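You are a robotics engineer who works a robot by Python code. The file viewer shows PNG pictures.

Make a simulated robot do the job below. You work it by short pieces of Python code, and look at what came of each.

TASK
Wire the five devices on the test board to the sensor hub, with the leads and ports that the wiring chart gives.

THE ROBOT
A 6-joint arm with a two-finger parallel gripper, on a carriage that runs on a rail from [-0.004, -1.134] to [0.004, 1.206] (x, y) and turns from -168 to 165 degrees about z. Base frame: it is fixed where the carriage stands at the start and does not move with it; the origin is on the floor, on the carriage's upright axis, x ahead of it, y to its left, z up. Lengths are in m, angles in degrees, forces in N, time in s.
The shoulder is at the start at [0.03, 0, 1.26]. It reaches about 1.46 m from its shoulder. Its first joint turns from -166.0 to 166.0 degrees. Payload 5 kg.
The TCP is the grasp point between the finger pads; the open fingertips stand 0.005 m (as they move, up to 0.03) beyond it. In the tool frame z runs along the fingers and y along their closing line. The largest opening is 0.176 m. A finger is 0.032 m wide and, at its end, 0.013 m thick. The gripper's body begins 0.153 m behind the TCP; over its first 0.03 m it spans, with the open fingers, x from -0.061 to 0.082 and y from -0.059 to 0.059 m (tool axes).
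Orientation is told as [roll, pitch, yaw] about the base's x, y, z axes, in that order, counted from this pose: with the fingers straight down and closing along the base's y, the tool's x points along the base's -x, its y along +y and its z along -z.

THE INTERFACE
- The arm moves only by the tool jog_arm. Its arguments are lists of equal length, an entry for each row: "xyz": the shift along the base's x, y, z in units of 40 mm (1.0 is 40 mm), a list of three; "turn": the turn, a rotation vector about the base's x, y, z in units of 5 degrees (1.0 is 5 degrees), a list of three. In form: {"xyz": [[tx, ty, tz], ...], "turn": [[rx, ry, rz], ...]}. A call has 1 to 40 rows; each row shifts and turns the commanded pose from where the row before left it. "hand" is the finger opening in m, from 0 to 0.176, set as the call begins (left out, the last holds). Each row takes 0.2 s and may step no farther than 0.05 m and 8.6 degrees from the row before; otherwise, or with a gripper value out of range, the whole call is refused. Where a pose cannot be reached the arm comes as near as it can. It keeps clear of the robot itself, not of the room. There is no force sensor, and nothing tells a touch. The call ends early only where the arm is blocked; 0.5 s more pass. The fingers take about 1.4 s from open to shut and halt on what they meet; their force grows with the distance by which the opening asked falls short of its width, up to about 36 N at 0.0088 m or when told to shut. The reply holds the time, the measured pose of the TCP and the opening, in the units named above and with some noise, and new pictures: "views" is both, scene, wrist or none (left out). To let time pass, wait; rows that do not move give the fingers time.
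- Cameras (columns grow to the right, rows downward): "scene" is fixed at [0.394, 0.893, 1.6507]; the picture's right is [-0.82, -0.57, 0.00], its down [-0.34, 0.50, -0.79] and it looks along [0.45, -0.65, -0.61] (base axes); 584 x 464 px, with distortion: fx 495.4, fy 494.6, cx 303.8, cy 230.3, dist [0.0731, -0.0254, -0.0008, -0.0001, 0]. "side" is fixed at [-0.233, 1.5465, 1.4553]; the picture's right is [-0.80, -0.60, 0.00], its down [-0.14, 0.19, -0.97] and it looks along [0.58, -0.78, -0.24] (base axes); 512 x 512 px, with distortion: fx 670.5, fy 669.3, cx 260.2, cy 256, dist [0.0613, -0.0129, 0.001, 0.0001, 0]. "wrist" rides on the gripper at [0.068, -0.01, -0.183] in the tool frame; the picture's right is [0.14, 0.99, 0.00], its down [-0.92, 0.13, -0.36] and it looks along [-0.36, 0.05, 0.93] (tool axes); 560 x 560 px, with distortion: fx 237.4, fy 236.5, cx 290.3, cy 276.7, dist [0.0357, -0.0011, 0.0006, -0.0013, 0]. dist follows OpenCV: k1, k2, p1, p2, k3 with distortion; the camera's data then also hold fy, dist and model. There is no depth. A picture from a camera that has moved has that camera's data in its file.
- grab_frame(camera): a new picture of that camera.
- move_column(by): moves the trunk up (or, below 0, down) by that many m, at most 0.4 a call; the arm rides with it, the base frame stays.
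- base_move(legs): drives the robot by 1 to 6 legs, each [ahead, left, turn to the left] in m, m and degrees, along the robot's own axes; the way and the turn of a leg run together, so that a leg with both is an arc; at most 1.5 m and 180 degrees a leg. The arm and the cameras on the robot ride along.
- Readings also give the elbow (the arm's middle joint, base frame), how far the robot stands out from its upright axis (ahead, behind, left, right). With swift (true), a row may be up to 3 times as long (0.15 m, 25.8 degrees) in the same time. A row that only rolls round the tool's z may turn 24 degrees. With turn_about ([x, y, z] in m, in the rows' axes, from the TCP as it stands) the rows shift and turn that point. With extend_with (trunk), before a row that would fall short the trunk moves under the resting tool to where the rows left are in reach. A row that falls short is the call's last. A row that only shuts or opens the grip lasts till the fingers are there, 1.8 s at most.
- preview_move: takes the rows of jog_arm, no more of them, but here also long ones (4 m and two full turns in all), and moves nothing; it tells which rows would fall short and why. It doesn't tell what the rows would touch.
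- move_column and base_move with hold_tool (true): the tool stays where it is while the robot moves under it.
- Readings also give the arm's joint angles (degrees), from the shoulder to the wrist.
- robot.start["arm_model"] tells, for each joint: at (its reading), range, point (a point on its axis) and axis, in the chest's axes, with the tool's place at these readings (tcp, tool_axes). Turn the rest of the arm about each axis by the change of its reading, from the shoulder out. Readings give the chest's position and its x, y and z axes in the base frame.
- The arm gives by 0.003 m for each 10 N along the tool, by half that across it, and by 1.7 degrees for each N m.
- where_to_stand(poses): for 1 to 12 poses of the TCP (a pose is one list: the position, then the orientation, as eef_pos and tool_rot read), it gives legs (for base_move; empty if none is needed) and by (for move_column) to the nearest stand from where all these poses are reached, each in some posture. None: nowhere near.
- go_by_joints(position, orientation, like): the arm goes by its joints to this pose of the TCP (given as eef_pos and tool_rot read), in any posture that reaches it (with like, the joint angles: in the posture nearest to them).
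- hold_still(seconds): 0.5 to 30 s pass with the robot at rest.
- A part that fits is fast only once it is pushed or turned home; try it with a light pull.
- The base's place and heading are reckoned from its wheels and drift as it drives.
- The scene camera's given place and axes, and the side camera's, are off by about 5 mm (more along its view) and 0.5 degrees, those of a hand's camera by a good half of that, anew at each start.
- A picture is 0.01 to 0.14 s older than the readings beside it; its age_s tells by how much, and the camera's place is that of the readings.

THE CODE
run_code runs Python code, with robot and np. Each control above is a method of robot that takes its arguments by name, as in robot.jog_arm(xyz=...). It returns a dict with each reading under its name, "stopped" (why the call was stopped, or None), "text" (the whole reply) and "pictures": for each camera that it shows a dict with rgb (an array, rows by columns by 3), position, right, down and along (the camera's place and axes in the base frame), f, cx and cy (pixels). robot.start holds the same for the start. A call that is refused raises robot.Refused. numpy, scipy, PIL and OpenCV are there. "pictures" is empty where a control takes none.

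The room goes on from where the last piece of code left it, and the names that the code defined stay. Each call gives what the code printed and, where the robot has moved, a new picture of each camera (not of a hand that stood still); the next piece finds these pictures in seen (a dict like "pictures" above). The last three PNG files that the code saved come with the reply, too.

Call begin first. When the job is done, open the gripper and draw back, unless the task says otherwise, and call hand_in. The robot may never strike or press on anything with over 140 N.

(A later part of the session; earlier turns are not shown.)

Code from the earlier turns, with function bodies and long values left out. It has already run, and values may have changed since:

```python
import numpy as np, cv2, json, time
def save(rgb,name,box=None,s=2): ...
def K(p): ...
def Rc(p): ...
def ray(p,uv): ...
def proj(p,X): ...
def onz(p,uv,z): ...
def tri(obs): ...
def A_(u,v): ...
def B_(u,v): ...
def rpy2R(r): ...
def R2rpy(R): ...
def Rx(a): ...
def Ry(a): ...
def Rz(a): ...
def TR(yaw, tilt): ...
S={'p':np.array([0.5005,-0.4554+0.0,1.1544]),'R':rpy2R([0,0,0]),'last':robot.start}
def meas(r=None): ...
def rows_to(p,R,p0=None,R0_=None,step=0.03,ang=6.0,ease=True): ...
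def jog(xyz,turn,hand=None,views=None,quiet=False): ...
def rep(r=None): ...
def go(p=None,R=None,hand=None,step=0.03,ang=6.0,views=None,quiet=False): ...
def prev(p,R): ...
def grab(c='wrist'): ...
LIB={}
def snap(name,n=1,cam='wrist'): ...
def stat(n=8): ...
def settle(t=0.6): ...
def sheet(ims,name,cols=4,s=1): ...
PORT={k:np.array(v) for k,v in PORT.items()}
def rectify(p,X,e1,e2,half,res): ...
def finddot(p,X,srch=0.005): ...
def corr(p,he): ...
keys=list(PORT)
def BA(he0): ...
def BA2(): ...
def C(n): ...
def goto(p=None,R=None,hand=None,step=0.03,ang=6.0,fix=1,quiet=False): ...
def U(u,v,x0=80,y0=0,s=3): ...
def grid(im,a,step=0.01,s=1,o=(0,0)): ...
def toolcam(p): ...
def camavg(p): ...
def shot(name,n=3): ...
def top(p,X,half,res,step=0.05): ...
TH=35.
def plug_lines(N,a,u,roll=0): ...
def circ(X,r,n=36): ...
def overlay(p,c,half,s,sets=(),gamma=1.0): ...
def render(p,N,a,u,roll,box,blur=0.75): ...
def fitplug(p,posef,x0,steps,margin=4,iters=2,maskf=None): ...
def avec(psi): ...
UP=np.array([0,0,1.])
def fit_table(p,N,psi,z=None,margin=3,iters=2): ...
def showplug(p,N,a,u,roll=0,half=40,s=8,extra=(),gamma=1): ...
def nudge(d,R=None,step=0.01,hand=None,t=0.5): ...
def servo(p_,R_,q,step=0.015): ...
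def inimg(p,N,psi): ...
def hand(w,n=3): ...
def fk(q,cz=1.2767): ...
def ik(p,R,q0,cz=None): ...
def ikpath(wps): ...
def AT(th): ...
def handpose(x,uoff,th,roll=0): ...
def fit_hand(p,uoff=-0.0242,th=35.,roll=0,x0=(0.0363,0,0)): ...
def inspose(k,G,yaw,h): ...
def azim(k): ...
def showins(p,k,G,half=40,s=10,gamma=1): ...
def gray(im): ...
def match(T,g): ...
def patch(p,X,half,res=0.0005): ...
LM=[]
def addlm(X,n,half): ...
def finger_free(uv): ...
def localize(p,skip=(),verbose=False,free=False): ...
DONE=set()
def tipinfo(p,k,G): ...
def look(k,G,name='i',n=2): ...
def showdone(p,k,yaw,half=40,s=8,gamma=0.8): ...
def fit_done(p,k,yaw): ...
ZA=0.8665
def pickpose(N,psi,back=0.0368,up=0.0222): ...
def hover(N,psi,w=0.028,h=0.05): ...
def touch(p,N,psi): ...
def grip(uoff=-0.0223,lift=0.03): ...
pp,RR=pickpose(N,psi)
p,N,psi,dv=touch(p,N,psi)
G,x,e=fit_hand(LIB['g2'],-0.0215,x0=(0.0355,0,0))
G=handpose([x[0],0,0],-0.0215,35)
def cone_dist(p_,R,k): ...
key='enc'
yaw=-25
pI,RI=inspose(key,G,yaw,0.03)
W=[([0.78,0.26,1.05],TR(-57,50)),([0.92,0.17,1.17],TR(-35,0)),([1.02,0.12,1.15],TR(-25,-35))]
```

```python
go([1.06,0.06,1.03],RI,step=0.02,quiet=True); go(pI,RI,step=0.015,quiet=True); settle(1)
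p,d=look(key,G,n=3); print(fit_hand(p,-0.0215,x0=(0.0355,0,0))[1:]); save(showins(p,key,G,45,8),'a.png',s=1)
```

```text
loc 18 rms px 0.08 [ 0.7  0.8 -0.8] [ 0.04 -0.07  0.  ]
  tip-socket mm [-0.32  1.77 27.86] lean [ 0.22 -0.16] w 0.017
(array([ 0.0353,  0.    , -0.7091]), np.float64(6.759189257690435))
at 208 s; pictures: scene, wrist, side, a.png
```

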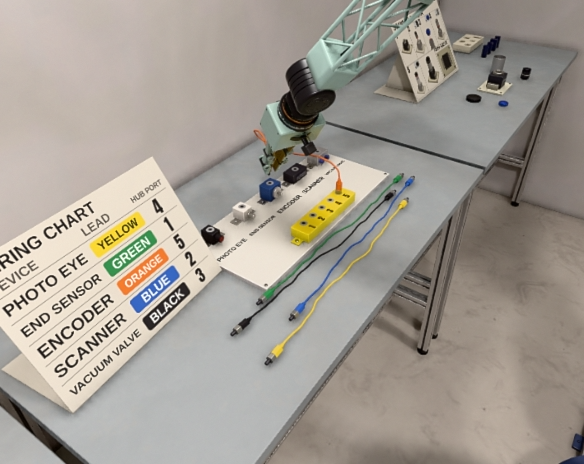

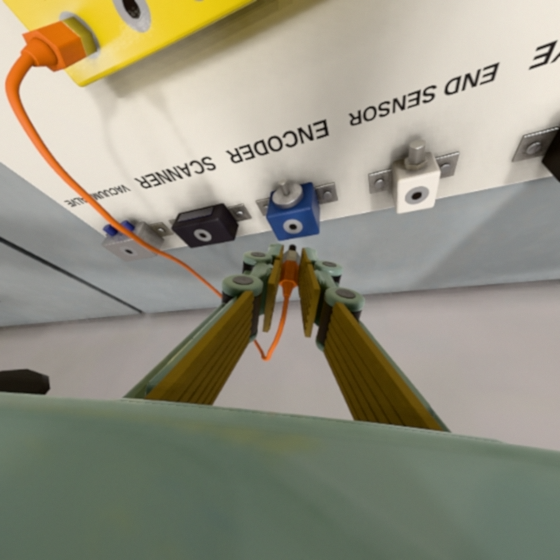

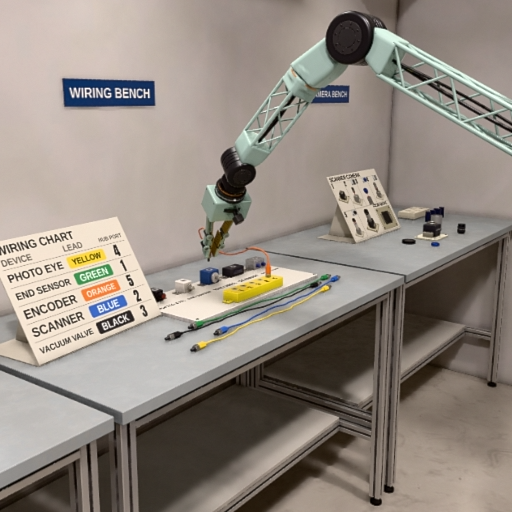

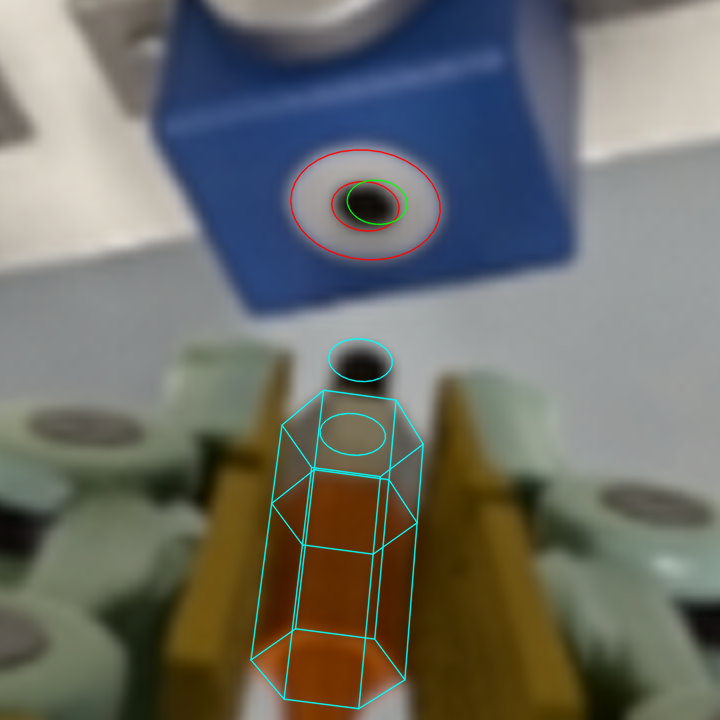

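```python
def look(k,G,name='i',n=2,quiet=False):
    p=localize(shot(name,n),skip=DONE); d,ax=tipinfo(p,k,G)
    if not quiet: print('  tip mm',(d*1e3).round(1),'lean',np.degrees(ax[:2]).round(1),'w',S['last']['width'],end=' ')
    return p,d
def align(k,G,yaw,p):
    pI,RI=inspose(k,G,yaw,0.010); servo(pI,RI,p,step=0.008); p,d=look(k,G); print()
    for h in(0.005,0.003,0.002):
        nudge([-0.8*d[0],-0.8*d[1],h-d[2]]); p,d=look(k,G); print()
        if h<0.004 and np.hypot(*d[:2])<0.0006: break
    return p,d
def push(k,G,d,lagmax=0.006):
    zc=d[2]; hist=[]
    for i in range(14):
        st=0.002 if zc>-0.011 else 0.0015
        nudge([-0.4*d[0],-0.4*d[1],-st] if d[2]>0.001 else [0,0,-st]); zc-=st; p,d=look(k,G); print('cmd %.1f'%(zc*1e3)); hist.append(d[2])
        if d[2]>-0.004 and d[2]-zc>0.0035: print('BLOCKED at the mouth'); return p,d,zc,False
        if d[2]<-0.0103 and d[2]-zc>0.0035 and hist[-2]-hist[-1]<0.0004: return p,d,zc,True
        if d[2]-zc>lagmax: print('LAG'); return p,d,zc,False
    return p,d,zc,False
p,d=align(key,G,yaw,p); im0=showins(p,key,G,30,8)
p,d,zc,ok=push(key,G,d); print(ok,fit_hand(p,-0.0215,x0=(0.0355,0,0))[1:]); sheet([im0,showins(p,key,G,30,8)],'a.png',2)
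```

```text
tip mm [ 0.2  0.2 10.3] lean [-0.2  0.2] w 0.017 
  tip mm [-0.   0.3  5.4] lean [-0.1  0.3] w 0.017 
  tip mm [-0.   0.3  3.3] lean [-0.2  0.2] w 0.017 
  tip mm [-0.1  0.4  1.7] lean [-0.2  0.2] w 0.017 cmd 1.3
  tip mm [-0.2  0.4 -0.3] lean [-0.2  0.2] w 0.017 cmd -0.7
  tip mm [-0.1 -0.1 -1.3] lean [-0.2  0.3] w 0.017 cmd -2.7
  tip mm [ 0.1 -0.1 -2.4] lean [-0.3  0.3] w 0.017 cmd -4.7
  tip mm [ 0.2 -0.2 -3.6] lean [-0.1  0.3] w 0.017 cmd -6.7
  tip mm [ 0.3 -0.2 -5.7] lean [-0.1  0.3] w 0.017 cmd -8.7
  tip mm [ 0.3 -0.2 -6.2] lean [-0.   0.3] w 0.017 cmd -10.7
  tip mm [ 0.5 -0.2 -7.2] lean [0.2 0.1] w 0.017 cmd -12.7
  tip mm [ 0.9 -0.3 -8. ] lean [0.3 0.1] w 0.017 cmd -14.2
LAG
False (array([ 0.0349,  0.    , -0.4383]), np.float64(6.559605533560778))
at 221 s; pictures: scene, wrist, side, a.png
```

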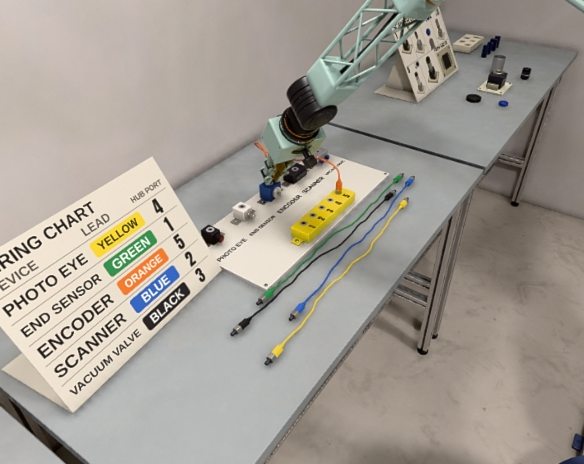

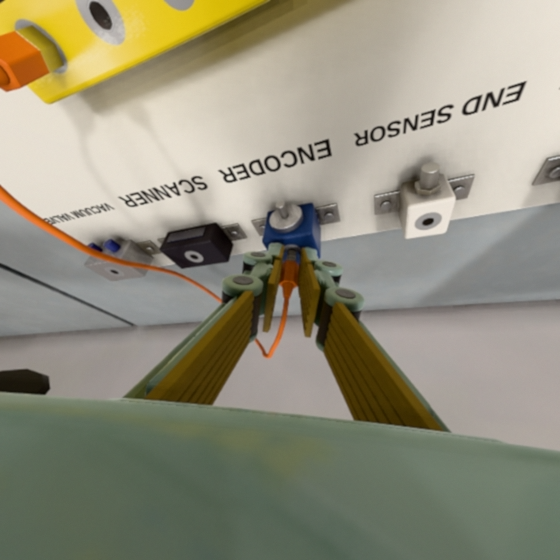

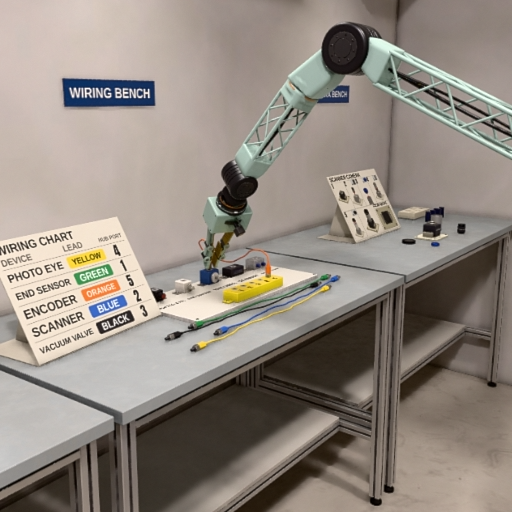

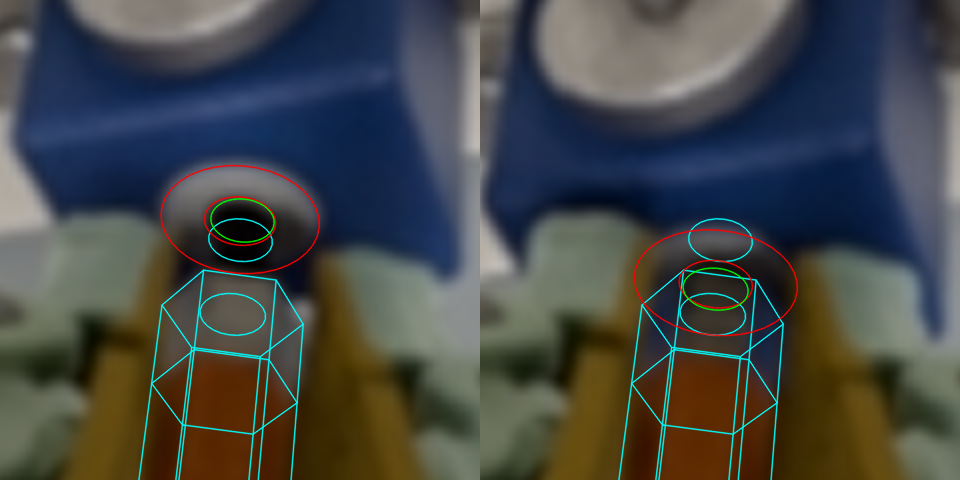

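```python
for i in range(4):
    nudge([0,0,-0.0013]); zc-=0.0013; p,d=look(key,G); x=fit_hand(p,-0.0215,x0=(0.035,0,0))[1]; print('cmd %.1f'%(zc*1e3),x)
    if d[2]-zc>0.009 or x[0]<0.0338: break
save(showins(p,key,G,30,10,0.8),'a.png',s=1)
```

```text
tip mm [  0.9  -0.3 -10.2] lean [0.3 0.1] w 0.017 cmd -15.5 [ 0.035   0.0001 -0.3686]
  tip mm [  0.8  -0.3 -11.2] lean [0.3 0.1] w 0.017 cmd -16.8 [ 0.035   0.     -0.3072]
  tip mm [  0.9  -0.2 -11.7] lean [ 0.3 -0.2] w 0.017 cmd -18.1 [ 0.0349 -0.0001 -0.1102]
  tip mm [  0.8  -0.1 -11.8] lean [ 0.5 -0.2] w 0.017 cmd -19.4 [ 0.0349  0.     -0.05  ]
at 225 s; pictures: scene, wrist, side, a.png
```

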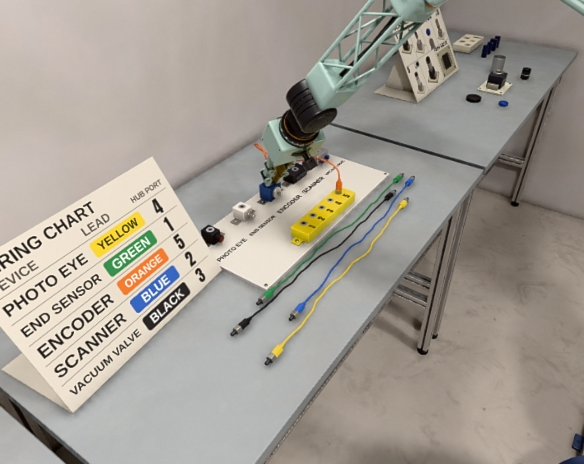

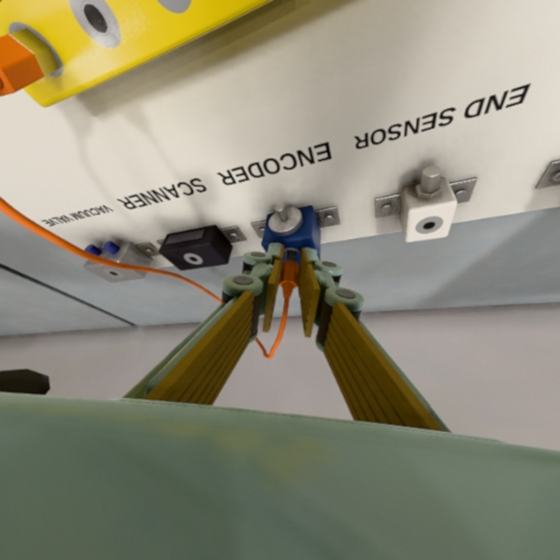

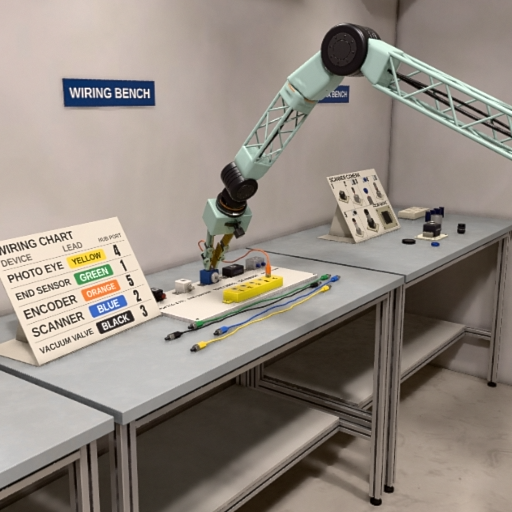

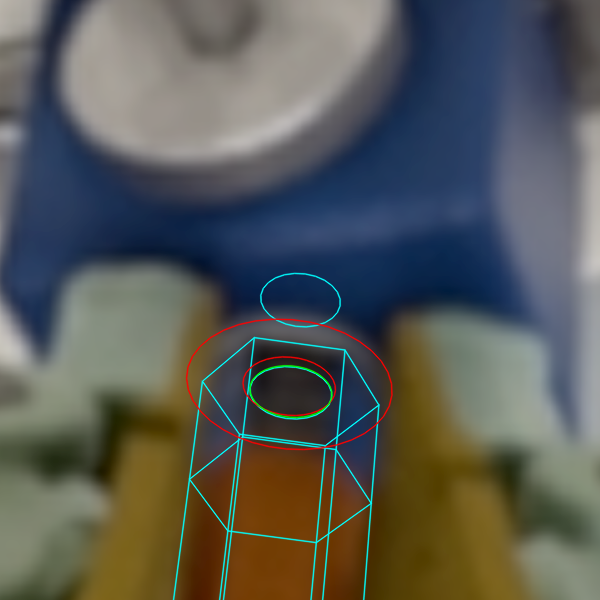

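```python
nudge([0,0,-0.0012]); zc-=0.0012; p,d=look(key,G); print('cmd',zc)
def finish(k,G,d,zc,yaw,back=0.05,w=0.028):
    lag=d[2]-zc
    nudge([0,0,lag*0.5]); nudge([0,0,lag*0.5+0.0015]); p,d1=look(k,G); print('pull')
    nudge([0,0,-0.0015-0.005]); p,d2=look(k,G); print('press')
    nudge([0,0,0.004]); hand(w); nudge(-back*S['R'][:,2],step=0.012); DONE.add(k)
    p=localize(shot('d_'+k,3),skip=DONE,verbose=True); S['p'],S['R']=p['tp'].copy(),p['tR'].copy()
    print('seat',fit_done(p,k,yaw)); save(showdone(p,k,yaw),'a.png',s=1); return p
p=finish(key,G,d,zc,yaw)
```

```text
tip mm [  0.7  -0.  -11.8] lean [ 0.2 -0.2] w 0.017 cmd -0.020590148805388418
  tip mm [  0.1   0.2 -11.9] lean [0.  0.1] w 0.017 pull
  tip mm [ -0.    0.2 -12. ] lean [-0.   0.1] w 0.017 press
loc 20 rms px 0.17 [ 0.1  0.4 -0.6] [-0.18  0.14 -0.01]
seat (array([ 0.0009,  0.0002, -1.381 ]), np.float64(9.069846433633629))
at 234 s; pictures: scene, wrist, side, a.png
```

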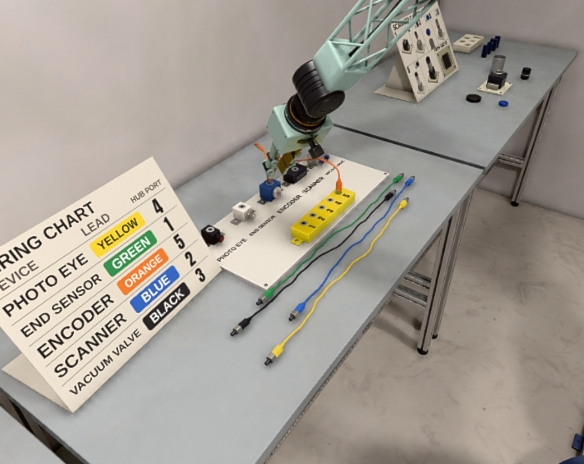

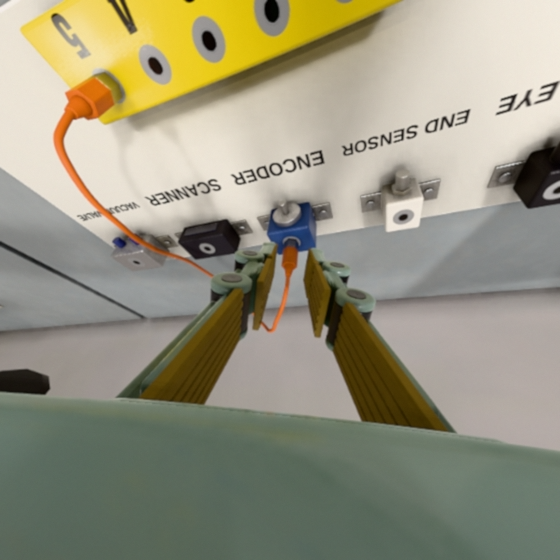

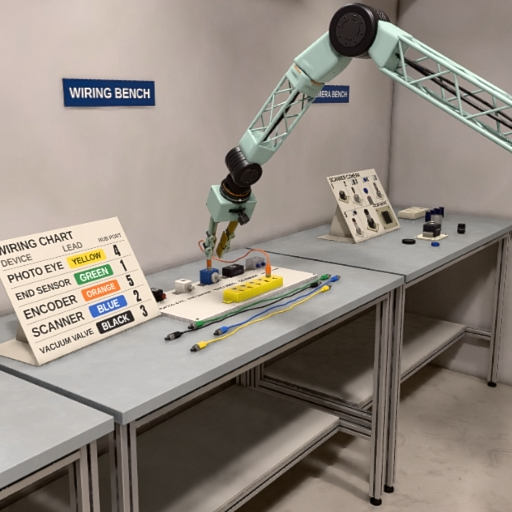

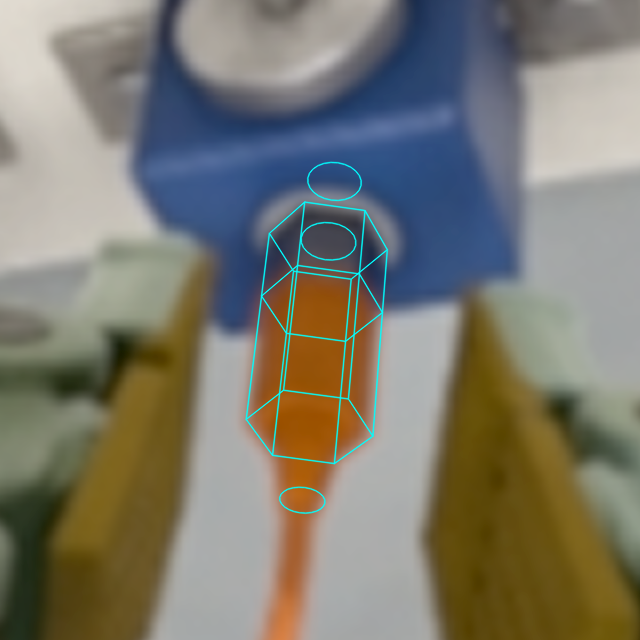

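```python
go(S['p']+[-0.02,0.01,0.09],step=0.02,quiet=True)
go([1.12,-0.05,1.12],TR(-10,0),hand=0.12,quiet=True); settle(); p=localize(shot('v',2),skip=DONE,verbose=True); rep()
save(p['rgb'],'a.png',(30,30,530,400),2)
q=snap('s',3,'scene'); save(q['rgb'],'b.png',(200,100,420,280),4)
q=snap('s2',3,'side'); save(q['rgb'],'c.png',(150,210,350,330),4)
```

```text
loc 31 rms px 0.07 [ 1.4  0.3 -0.3] [-0.12 -0.04 -0.06]
t 238.9 pos [ 1.1182 -0.0481  1.12  ] err mm [-1.8  1.9 -0. ] rot err [-0.2   0.03 -0.1 ] w 0.1206 q [2.5, 67.6, 0.0, 29.7, -0.4, 82.7, 7.7]
at 239 s; pictures: scene, wrist, side, a.png, b.png, c.png
```

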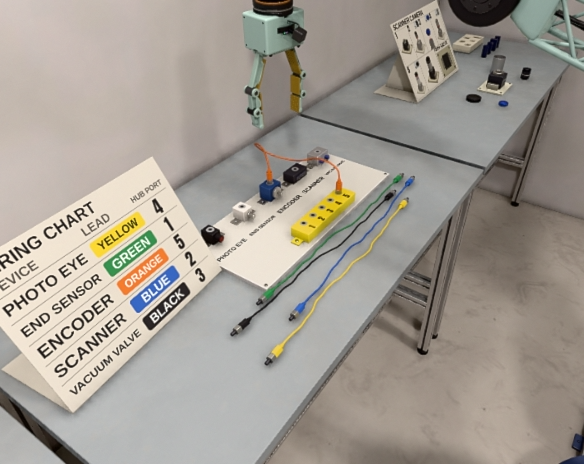

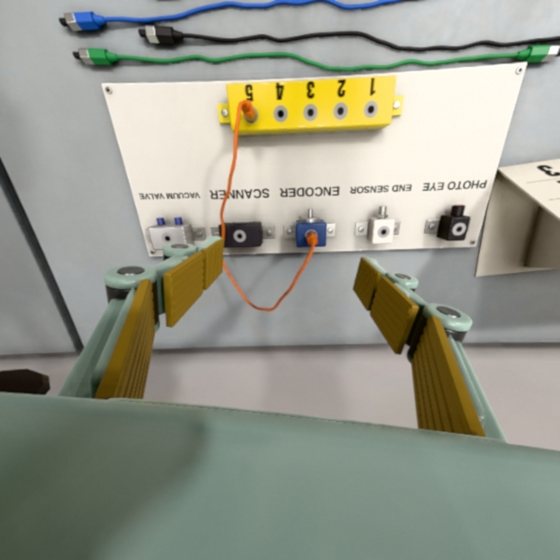

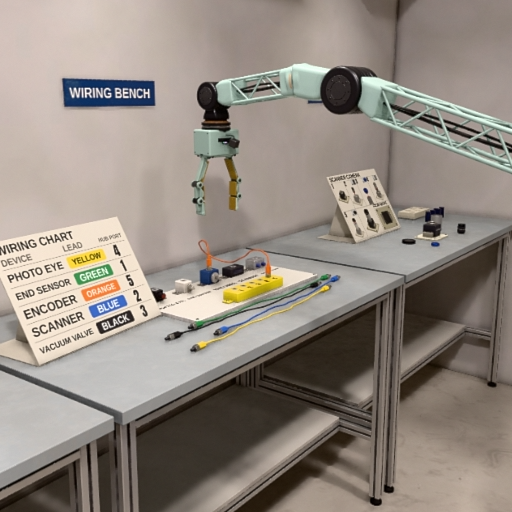

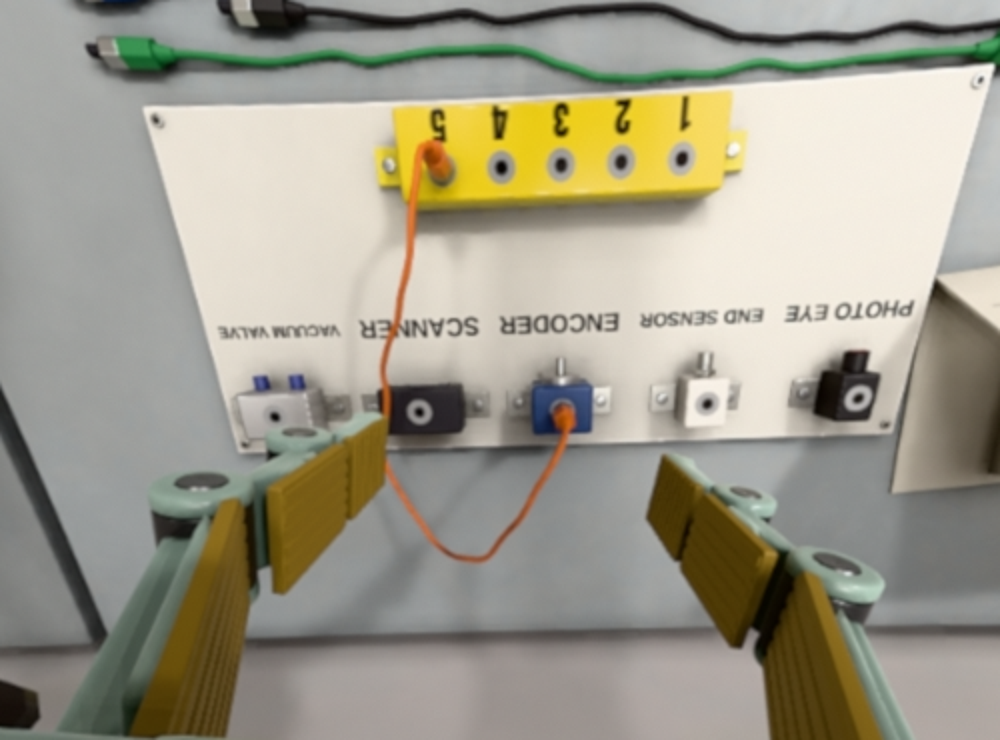

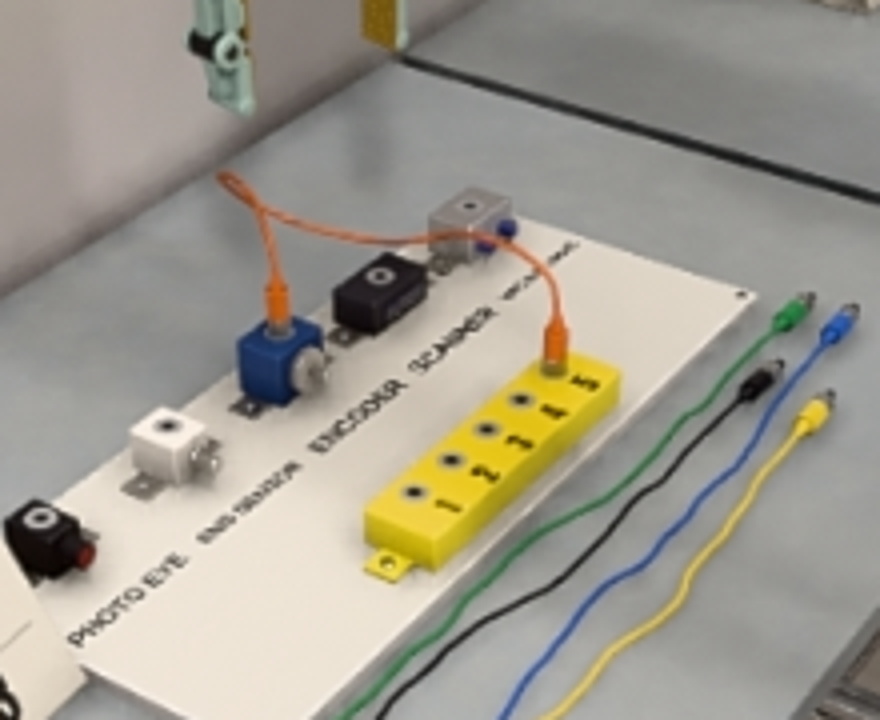

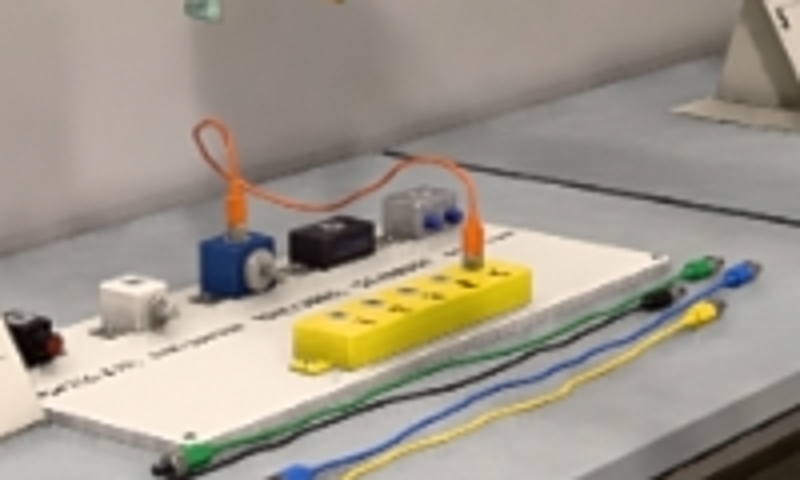

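```python
S['p'],S['R']=p['tp'].copy(),p['tR'].copy()
go([0.88,-0.18,1.10],TR(10,0),hand=0.025,quiet=True)
N=np.array([0.8103,-0.2187,ZA]); psi=-88
pp,RR=pickpose(N,psi); ikpath([(pp+[0,0,0.14],RR),(pp,RR)])
go(pp+[0,0,0.14],RR,quiet=True)
p,N,psi=hover(N,psi,w=0.025)
```

```text
[ 0.809 -0.182  1.029] [ -7.  52.   0. 104. -70.  60. -29.] min|q5| 51.7 cost 8.3e-24
[ 0.809 -0.182  0.889] [ -7.  63.   0. 101. -74.  58. -19.] min|q5| 57.9 cost 7.0e-17
t 248.7 pos [ 0.8062 -0.1855  0.9388] err mm [-2.8 -3.6  0.1] rot err [-0.2  -0.06  0.28] w 0.025 q [-6.6, 58.7, 0.0, 102.6, -73.5, 58.6, -21.9]
fit [ 0.8092 -0.2187  0.8665] -88.0 8.8
fit [ 0.8092 -0.2189  0.8665] -88.3 7.9 off [ 0.2  0.5 20.3]
at 250 s; pictures: scene, wrist, side, a.png
```

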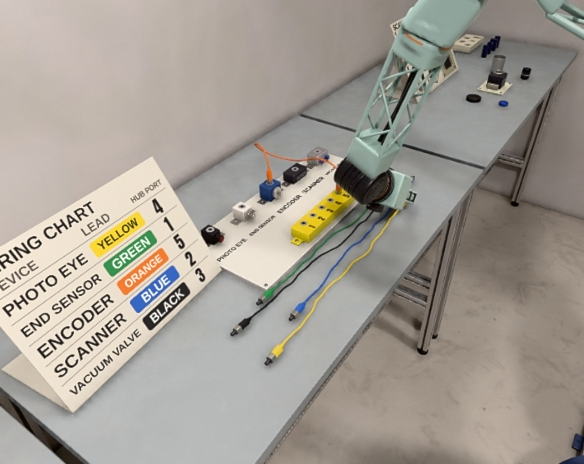

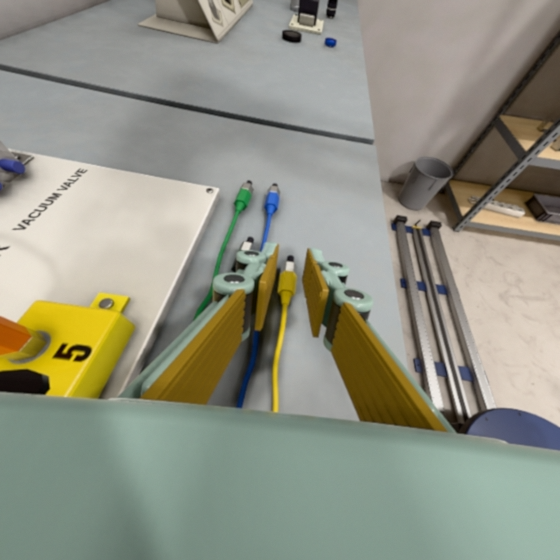

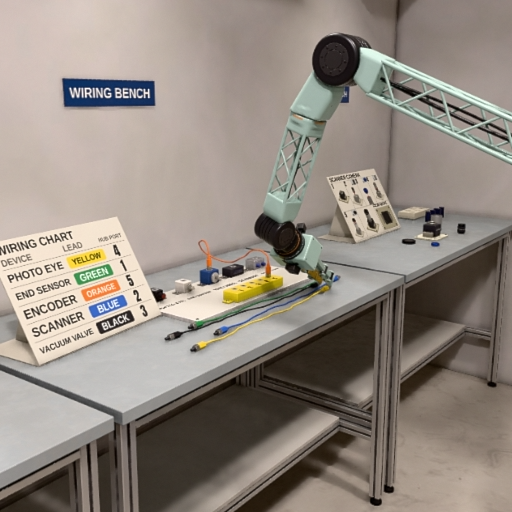

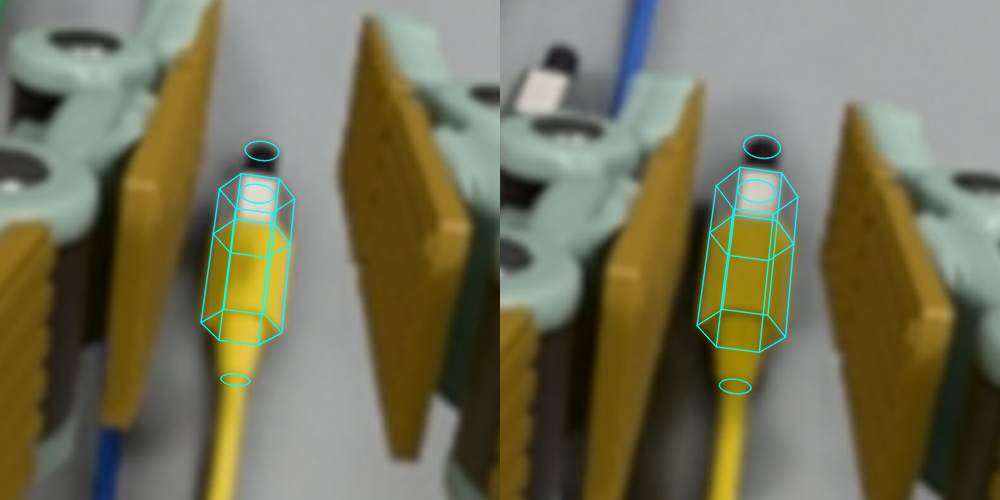

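```python
p,N,psi,dv=touch(p,N,psi); print(dv); UO=-0.0217-max(0,dv)/0.7*1e-3; G=grip(UO)
```

```text
cmd 2.5 est [-0.7 -0.7  2.9] [288.94 268.69]
  cmd 1.3 est [-0.7 -0.5  2.2] [288.98 268.15]
  cmd 0.1 est [-0.8 -0.5  0.8] [289.19 267.21]
  cmd -1.1 est [-0.8 -0.5  0.5] [289.1  267.01]
  cmd -2.3 est [-0.7 -0.1  0.8] [289.22 266.94]
  back 2.6 est [-0.5 -1.3  0.6] [289.64 267.88]
0.9396161163741681
w 0.0205 0.0173
w 0.0173 [ 0.036  -0.0001 -0.123 ] 6.0 [ 0.036  -0.0001 -0.2723] 7.4
at 262 s; pictures: scene, wrist, side, b.png
```

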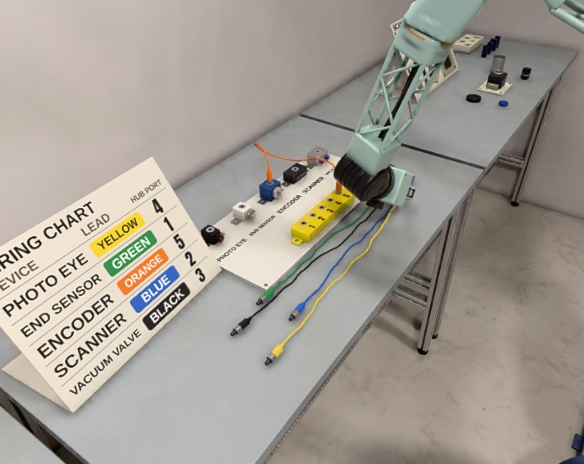

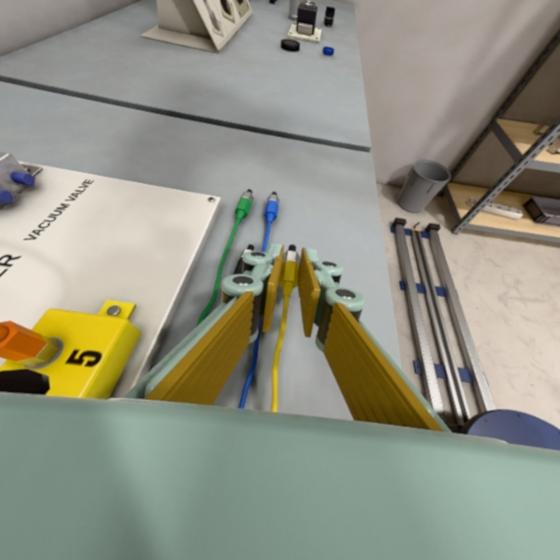

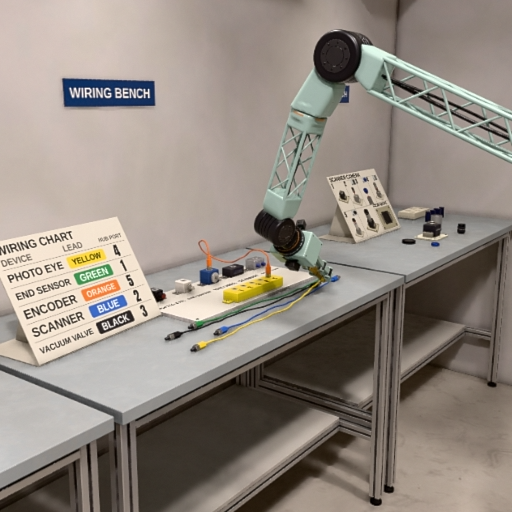

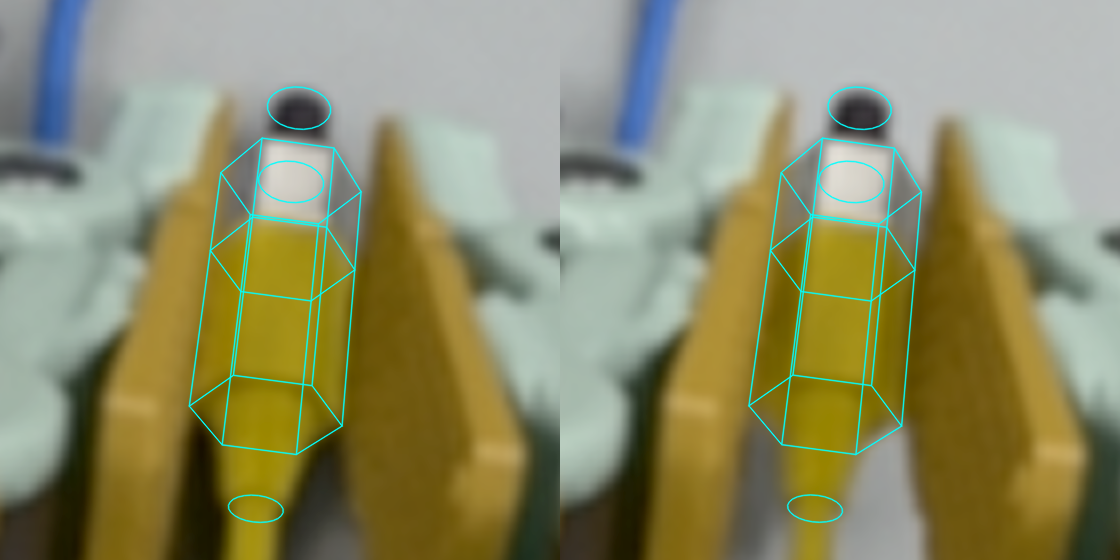

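```python
UO=-0.0224; x=fit_hand(LIB['g2'],UO,x0=(0.0355,0,0))[1]; print(x); G=handpose([x[0],0,0],UO,35)
def to_hub(key,G,first):
    yaw=azim(key); pI,RI=inspose(key,G,yaw,0.03); t=np.tan(np.radians(yaw))
    W=list(first)+[([0.86,0.86*t,1.02],TR(yaw,5)),([0.90,0.90*t,1.01],RI),(pI+[0,0,0.015],RI),(pI,RI)]
    for w in W: go(*w,step=0.02,ang=5,quiet=True)
    settle(0.8); rep(); p,d=look(key,G,n=3); print(fit_hand(p,UO,x0=(0.0355,0,0))[1:]); save(showins(p,key,G,45,7,0.8),'a.png',s=1); return p,yaw
key='h4'; p,yaw=to_hub(key,G,[(S['p']+[0.01,0.03,0.08],S['R'])])
```

```text
[ 0.0355 -0.0002 -0.2538]
t 275.4 pos [ 0.9359 -0.0602  0.9805] err mm [-2.1 -3.1  2. ] rot err [-0.11 -0.39  0.03] w 0.0173 q [3.8, 46.7, 0.0, 112.0, -0.5, -14.0, 0.1]
  tip mm [-0.2 -1.4 31.1] lean [ 0.4 -0.1] w 0.0173 (array([0.0361, 0.0001, 0.5365]), np.float64(9.401470084718497))
at 275 s; pictures: scene, wrist, side, a.png
```

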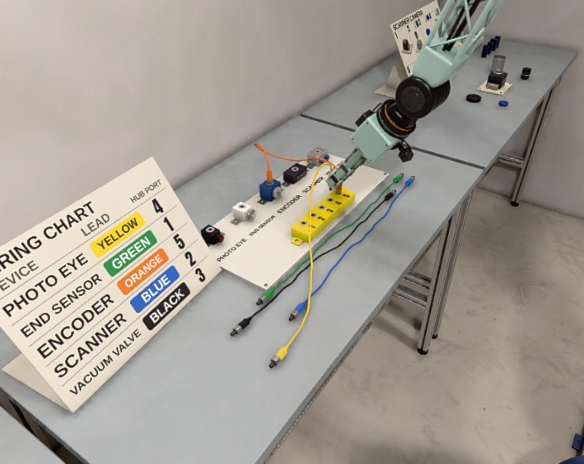

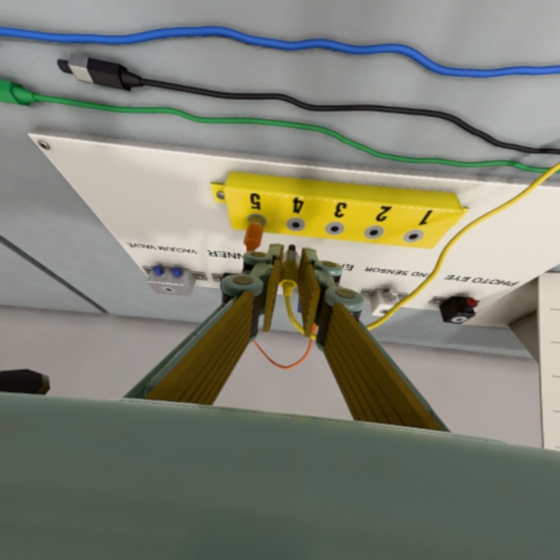

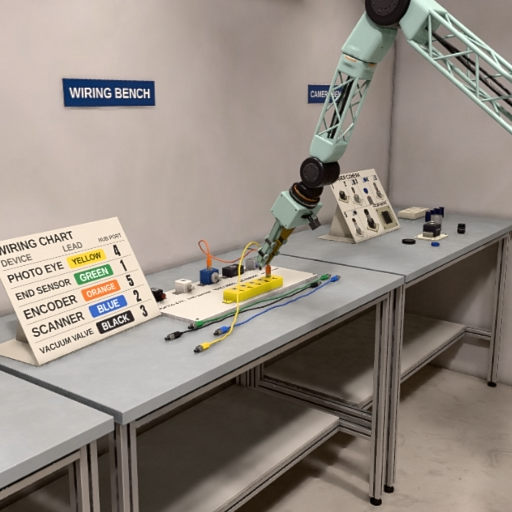

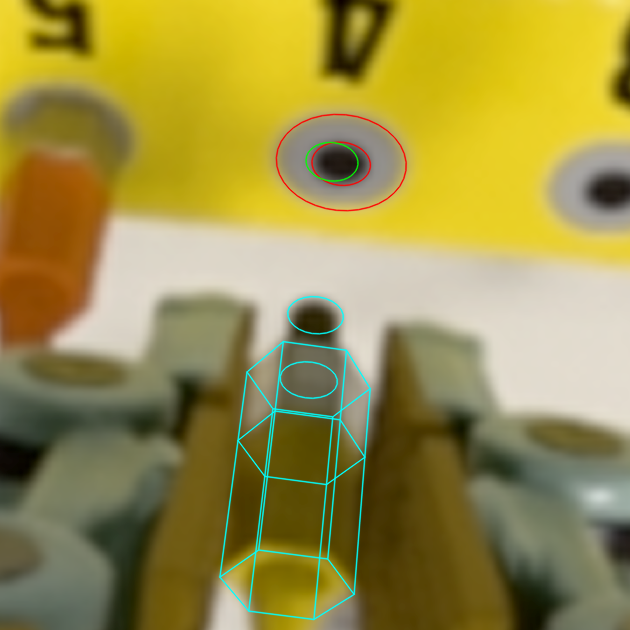

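```python
q=localize(camavg(LIB['i']),skip=DONE,verbose=True)
for k in keys:
    r=finddot(q,PORT[k],0.003)
    if r: print(k,((r[1]-PORT[k])*1e3).round(2),round(r[2],3))
for X,T,half in LM[-5:]:
    print(match(T,patch(q,X,half+0.002)))
```

```text
loc 16 rms px 0.12 [0.6 1.  0.2] [-0.06 -0.02 -0.01]
h1 [0.18 0.17 0.  ] 0.974
h2 [ 0.04 -0.05  0.  ] 0.977
h3 [0.01 0.06 0.  ] 0.974
h4 [-0.08 -0.14  0.  ] 0.967
vac [ 0.42 -0.1   0.  ] 0.95
(np.float64(-0.1453806608915329), np.float64(0.16922639310359955), np.float32(0.97963816))
(np.float64(-0.11856481432914734), np.float64(0.050803396850824356), np.float32(0.9753147))
(np.float64(0.12725713849067688), np.float64(-0.05641729012131691), np.float32(0.98016065))
(np.float64(-0.038151875138282776), np.float64(-0.13426651060581207), np.float32(0.96814173))
(np.float64(0.07676991075277328), np.float64(-0.16653643548488617), np.float32(0.9663087))
at 275 s; pictures: none, as the robot has not moved
```

```python
def push(k,G,d,lagmax=0.0095):
    zc=d[2]; hist=[]
    for i in range(16):
        st=0.002 if zc>-0.011 else 0.0015
        nudge([-0.4*d[0],-0.4*d[1],-st] if d[2]>0.001 else [0,0,-st]); zc-=st; p,d=look(k,G); print('cmd %.1f'%(zc*1e3)); hist.append(d[2])
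        if d[2]>-0.003 and d[2]-zc>0.004: print('BLOCKED at the mouth'); return p,d,zc,False
        if d[2]<-0.0103 and d[2]-zc>0.0045 and hist[-2]-hist[-1]<0.00035: return p,d,zc,True
        if d[2]-zc>lagmax: print('LAG'); return p,d,zc,False
    return p,d,zc,False
def insert(key,G,yaw,p):
    p,d=align(key,G,yaw,p); im0=showins(p,key,G,30,7,0.8)
    p,d,zc,ok=push(key,G,d); print(ok,fit_hand(p,UO,x0=(0.0355,0,0))[1:]); sheet([im0,showins(p,key,G,30,7,0.8)],'b.png',2)
    if ok: p=finish(key,G,d,zc,yaw)
    return p,d,zc,ok
p,d,zc,ok=insert(key,G,yaw,p)
```

```text
tip mm [ 0.4  0.5 10.7] lean [0.  0.2] w 0.0173 
  tip mm [-0.9  0.4  4.4] lean [-0.4 -0.1] w 0.0173 
  tip mm [ 0.2 -0.5  1.9] lean [-0.4 -0.1] w 0.0173 
  tip mm [-0.3  0.3 -0.1] lean [-0.4 -0.1] w 0.0173 cmd -0.1
  tip mm [-0.7  0.1 -1. ] lean [-0.3 -0. ] w 0.0173 cmd -2.1
  tip mm [-1.   0.1 -3. ] lean [-0.3 -0.1] w 0.0173 cmd -4.1
  tip mm [-1.1  0.  -4.1] lean [-0.2 -0.1] w 0.0173 cmd -6.1
  tip mm [-1.   0.1 -5.2] lean [-0.2 -0.2] w 0.0173 cmd -8.1
  tip mm [-1.   0.1 -6.3] lean [-0.2 -0.4] w 0.0173 cmd -10.1
  tip mm [-0.9  0.1 -6.9] lean [-0.1 -0. ] w 0.0173 cmd -12.1
  tip mm [-0.8  0.1 -8.9] lean [0.  0.1] w 0.0173 cmd -13.6
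  tip mm [ -0.8   0.1 -10.2] lean [-0.1  0.3] w 0.0173 cmd -15.1
  tip mm [ -0.8  -0.2 -11.2] lean [-0.  -0.3] w 0.0173 cmd -16.6
  tip mm [ -0.6  -0.2 -11.3] lean [ 0.2 -0.1] w 0.0173 cmd -18.1
True (array([0.0362, 0.0001, 0.3342]), np.float64(9.864430664224482))
  tip mm [ -0.8  -0.  -11. ] lean [-0.8 -0.4] w 0.0173 pull
  tip mm [  0.2   0.  -11. ] lean [ 0.  -0.6] w 0.0173 press
loc 11 rms px 0.11 [-0.1  0.3 -0.1] [-0.08 -0.03 -0.05]
seat (array([-0.0016, -0.0009, 21.7568]), np.float64(14.799790469959191))
at 299 s; pictures: scene, wrist, side, b.png, a.png
```

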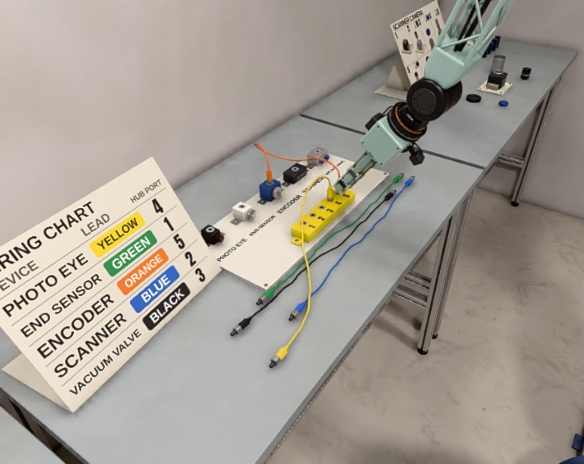

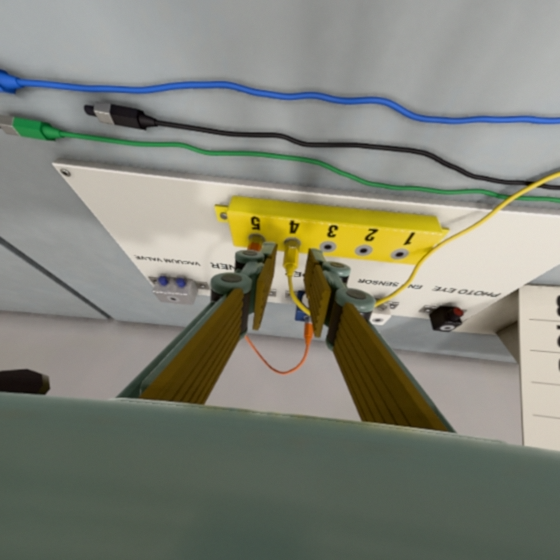

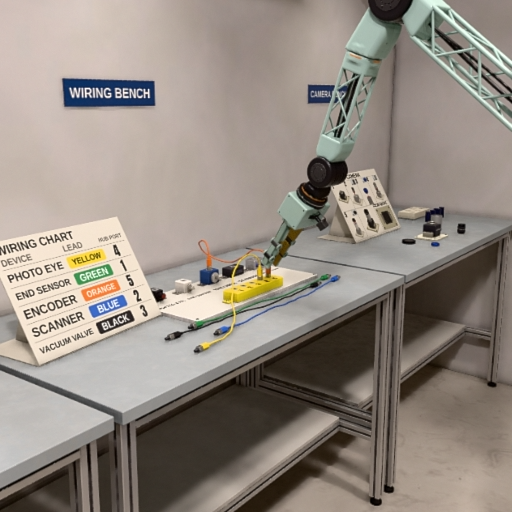

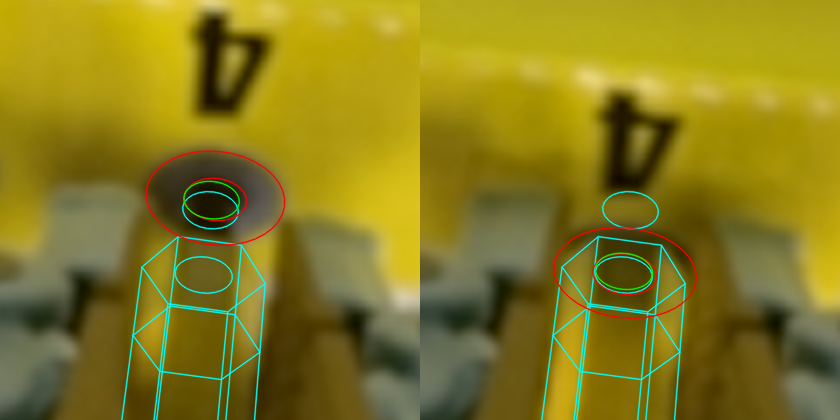

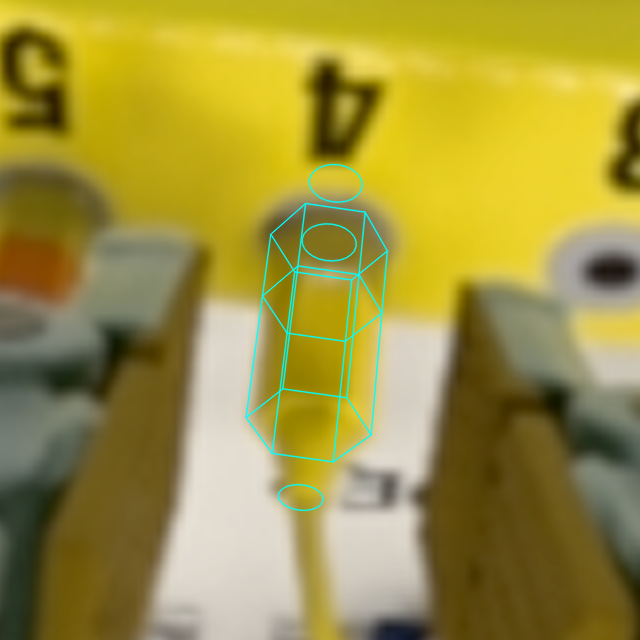

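```python
def leave_hub(yaw):
    t=np.tan(np.radians(yaw)); go([0.87,0.87*t,1.07],TR(yaw,-35),quiet=True); go([0.87,0.87*t,1.10],TR(yaw,0),quiet=True)
def survey(X,half=0.14,hand_=0.12):
    go([X[0]+0.035,X[1],1.04],TR(0,0),hand=hand_,quiet=True); settle(); p=shot('v',2); rep(); S['p'],S['R']=p['tp'].copy(),p['tR'].copy()
    save(top(p,[X[0],X[1],ZA],half,0.0004,0.02),'a.png',s=1); return p
leave_hub(yaw); p=survey([0.83,0.36])
```

```text
t 307.7 pos [0.8646 0.36   1.0406] err mm [-0.4  0.   0.6] rot err [ 0.2 -0.1 -0.4] w 0.1194 q [-23.3, 49.6, 0.0, 81.5, 0.2, 48.8, 23.6]
at 308 s; pictures: scene, wrist, side, a.png
```

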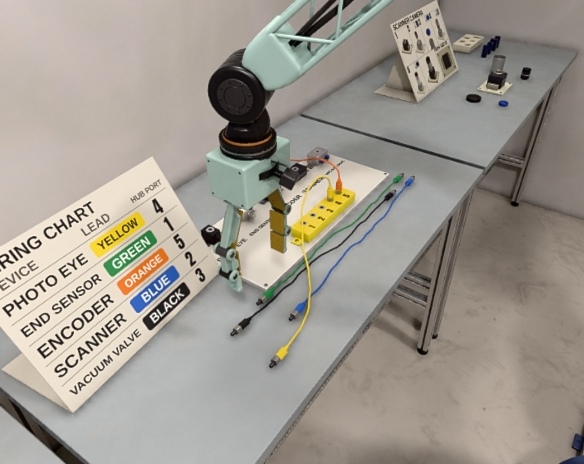

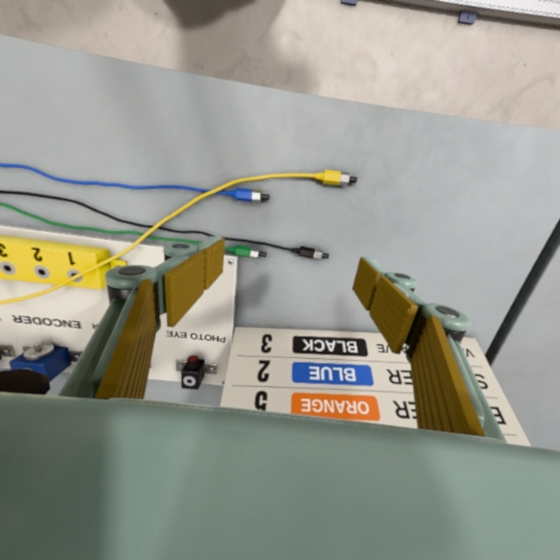

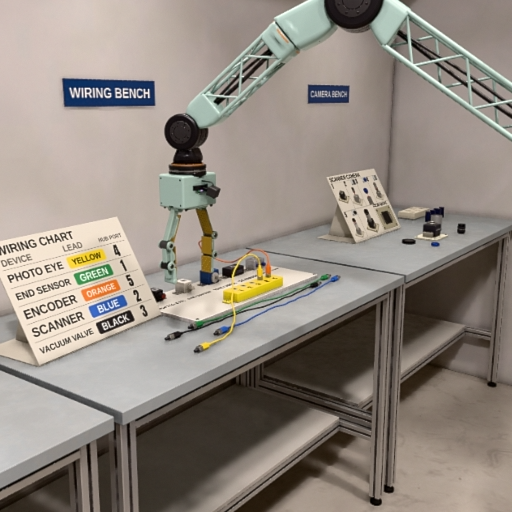

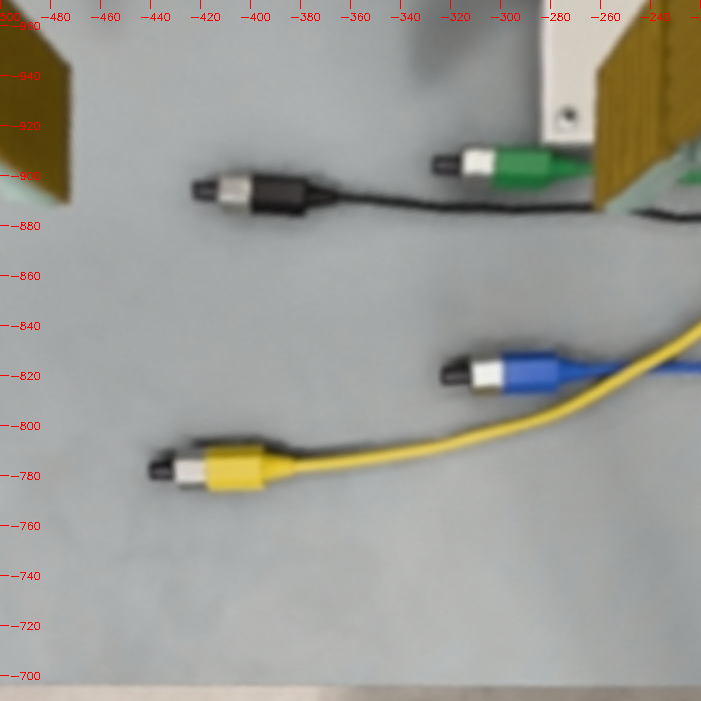

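```python
N,psi,e=fit_table(p,[0.7825,0.430],92); print(N,psi,e)
pp,RR=pickpose(N,psi); ikpath([(pp+[0,0,0.14],RR),(pp,RR)])
go(pp+[0,0,0.14],RR,hand=0.028,quiet=True)
p,N,psi=hover(N,psi)
```

```text
[0.7821 0.4284 0.8665] 91.8429289742842 8.102435352629861
[0.783 0.392 1.029] [ -9.  52.   0. 104.  80.  56.  30.] min|q5| 50.6 cost 1.4e-22
[0.783 0.392 0.889] [ -9.  63.   0. 101.  86.  55.  20.] min|q5| 54.6 cost 6.1e-17
t 314.6 pos [0.7813 0.392  0.9401] err mm [-2.   0.4  1.4] rot err [-0.1  -0.    0.06] w 0.0274 q [-8.9, 58.5, 0.0, 102.9, 83.9, 54.8, 22.7]
fit [0.7807 0.4277 0.8665] 92.1 9.0
fit [0.7816 0.4281 0.8665] 92.2 9.1 off [ 2.1 -0.5 18.2]
at 317 s; pictures: scene, wrist, side, a.png
```

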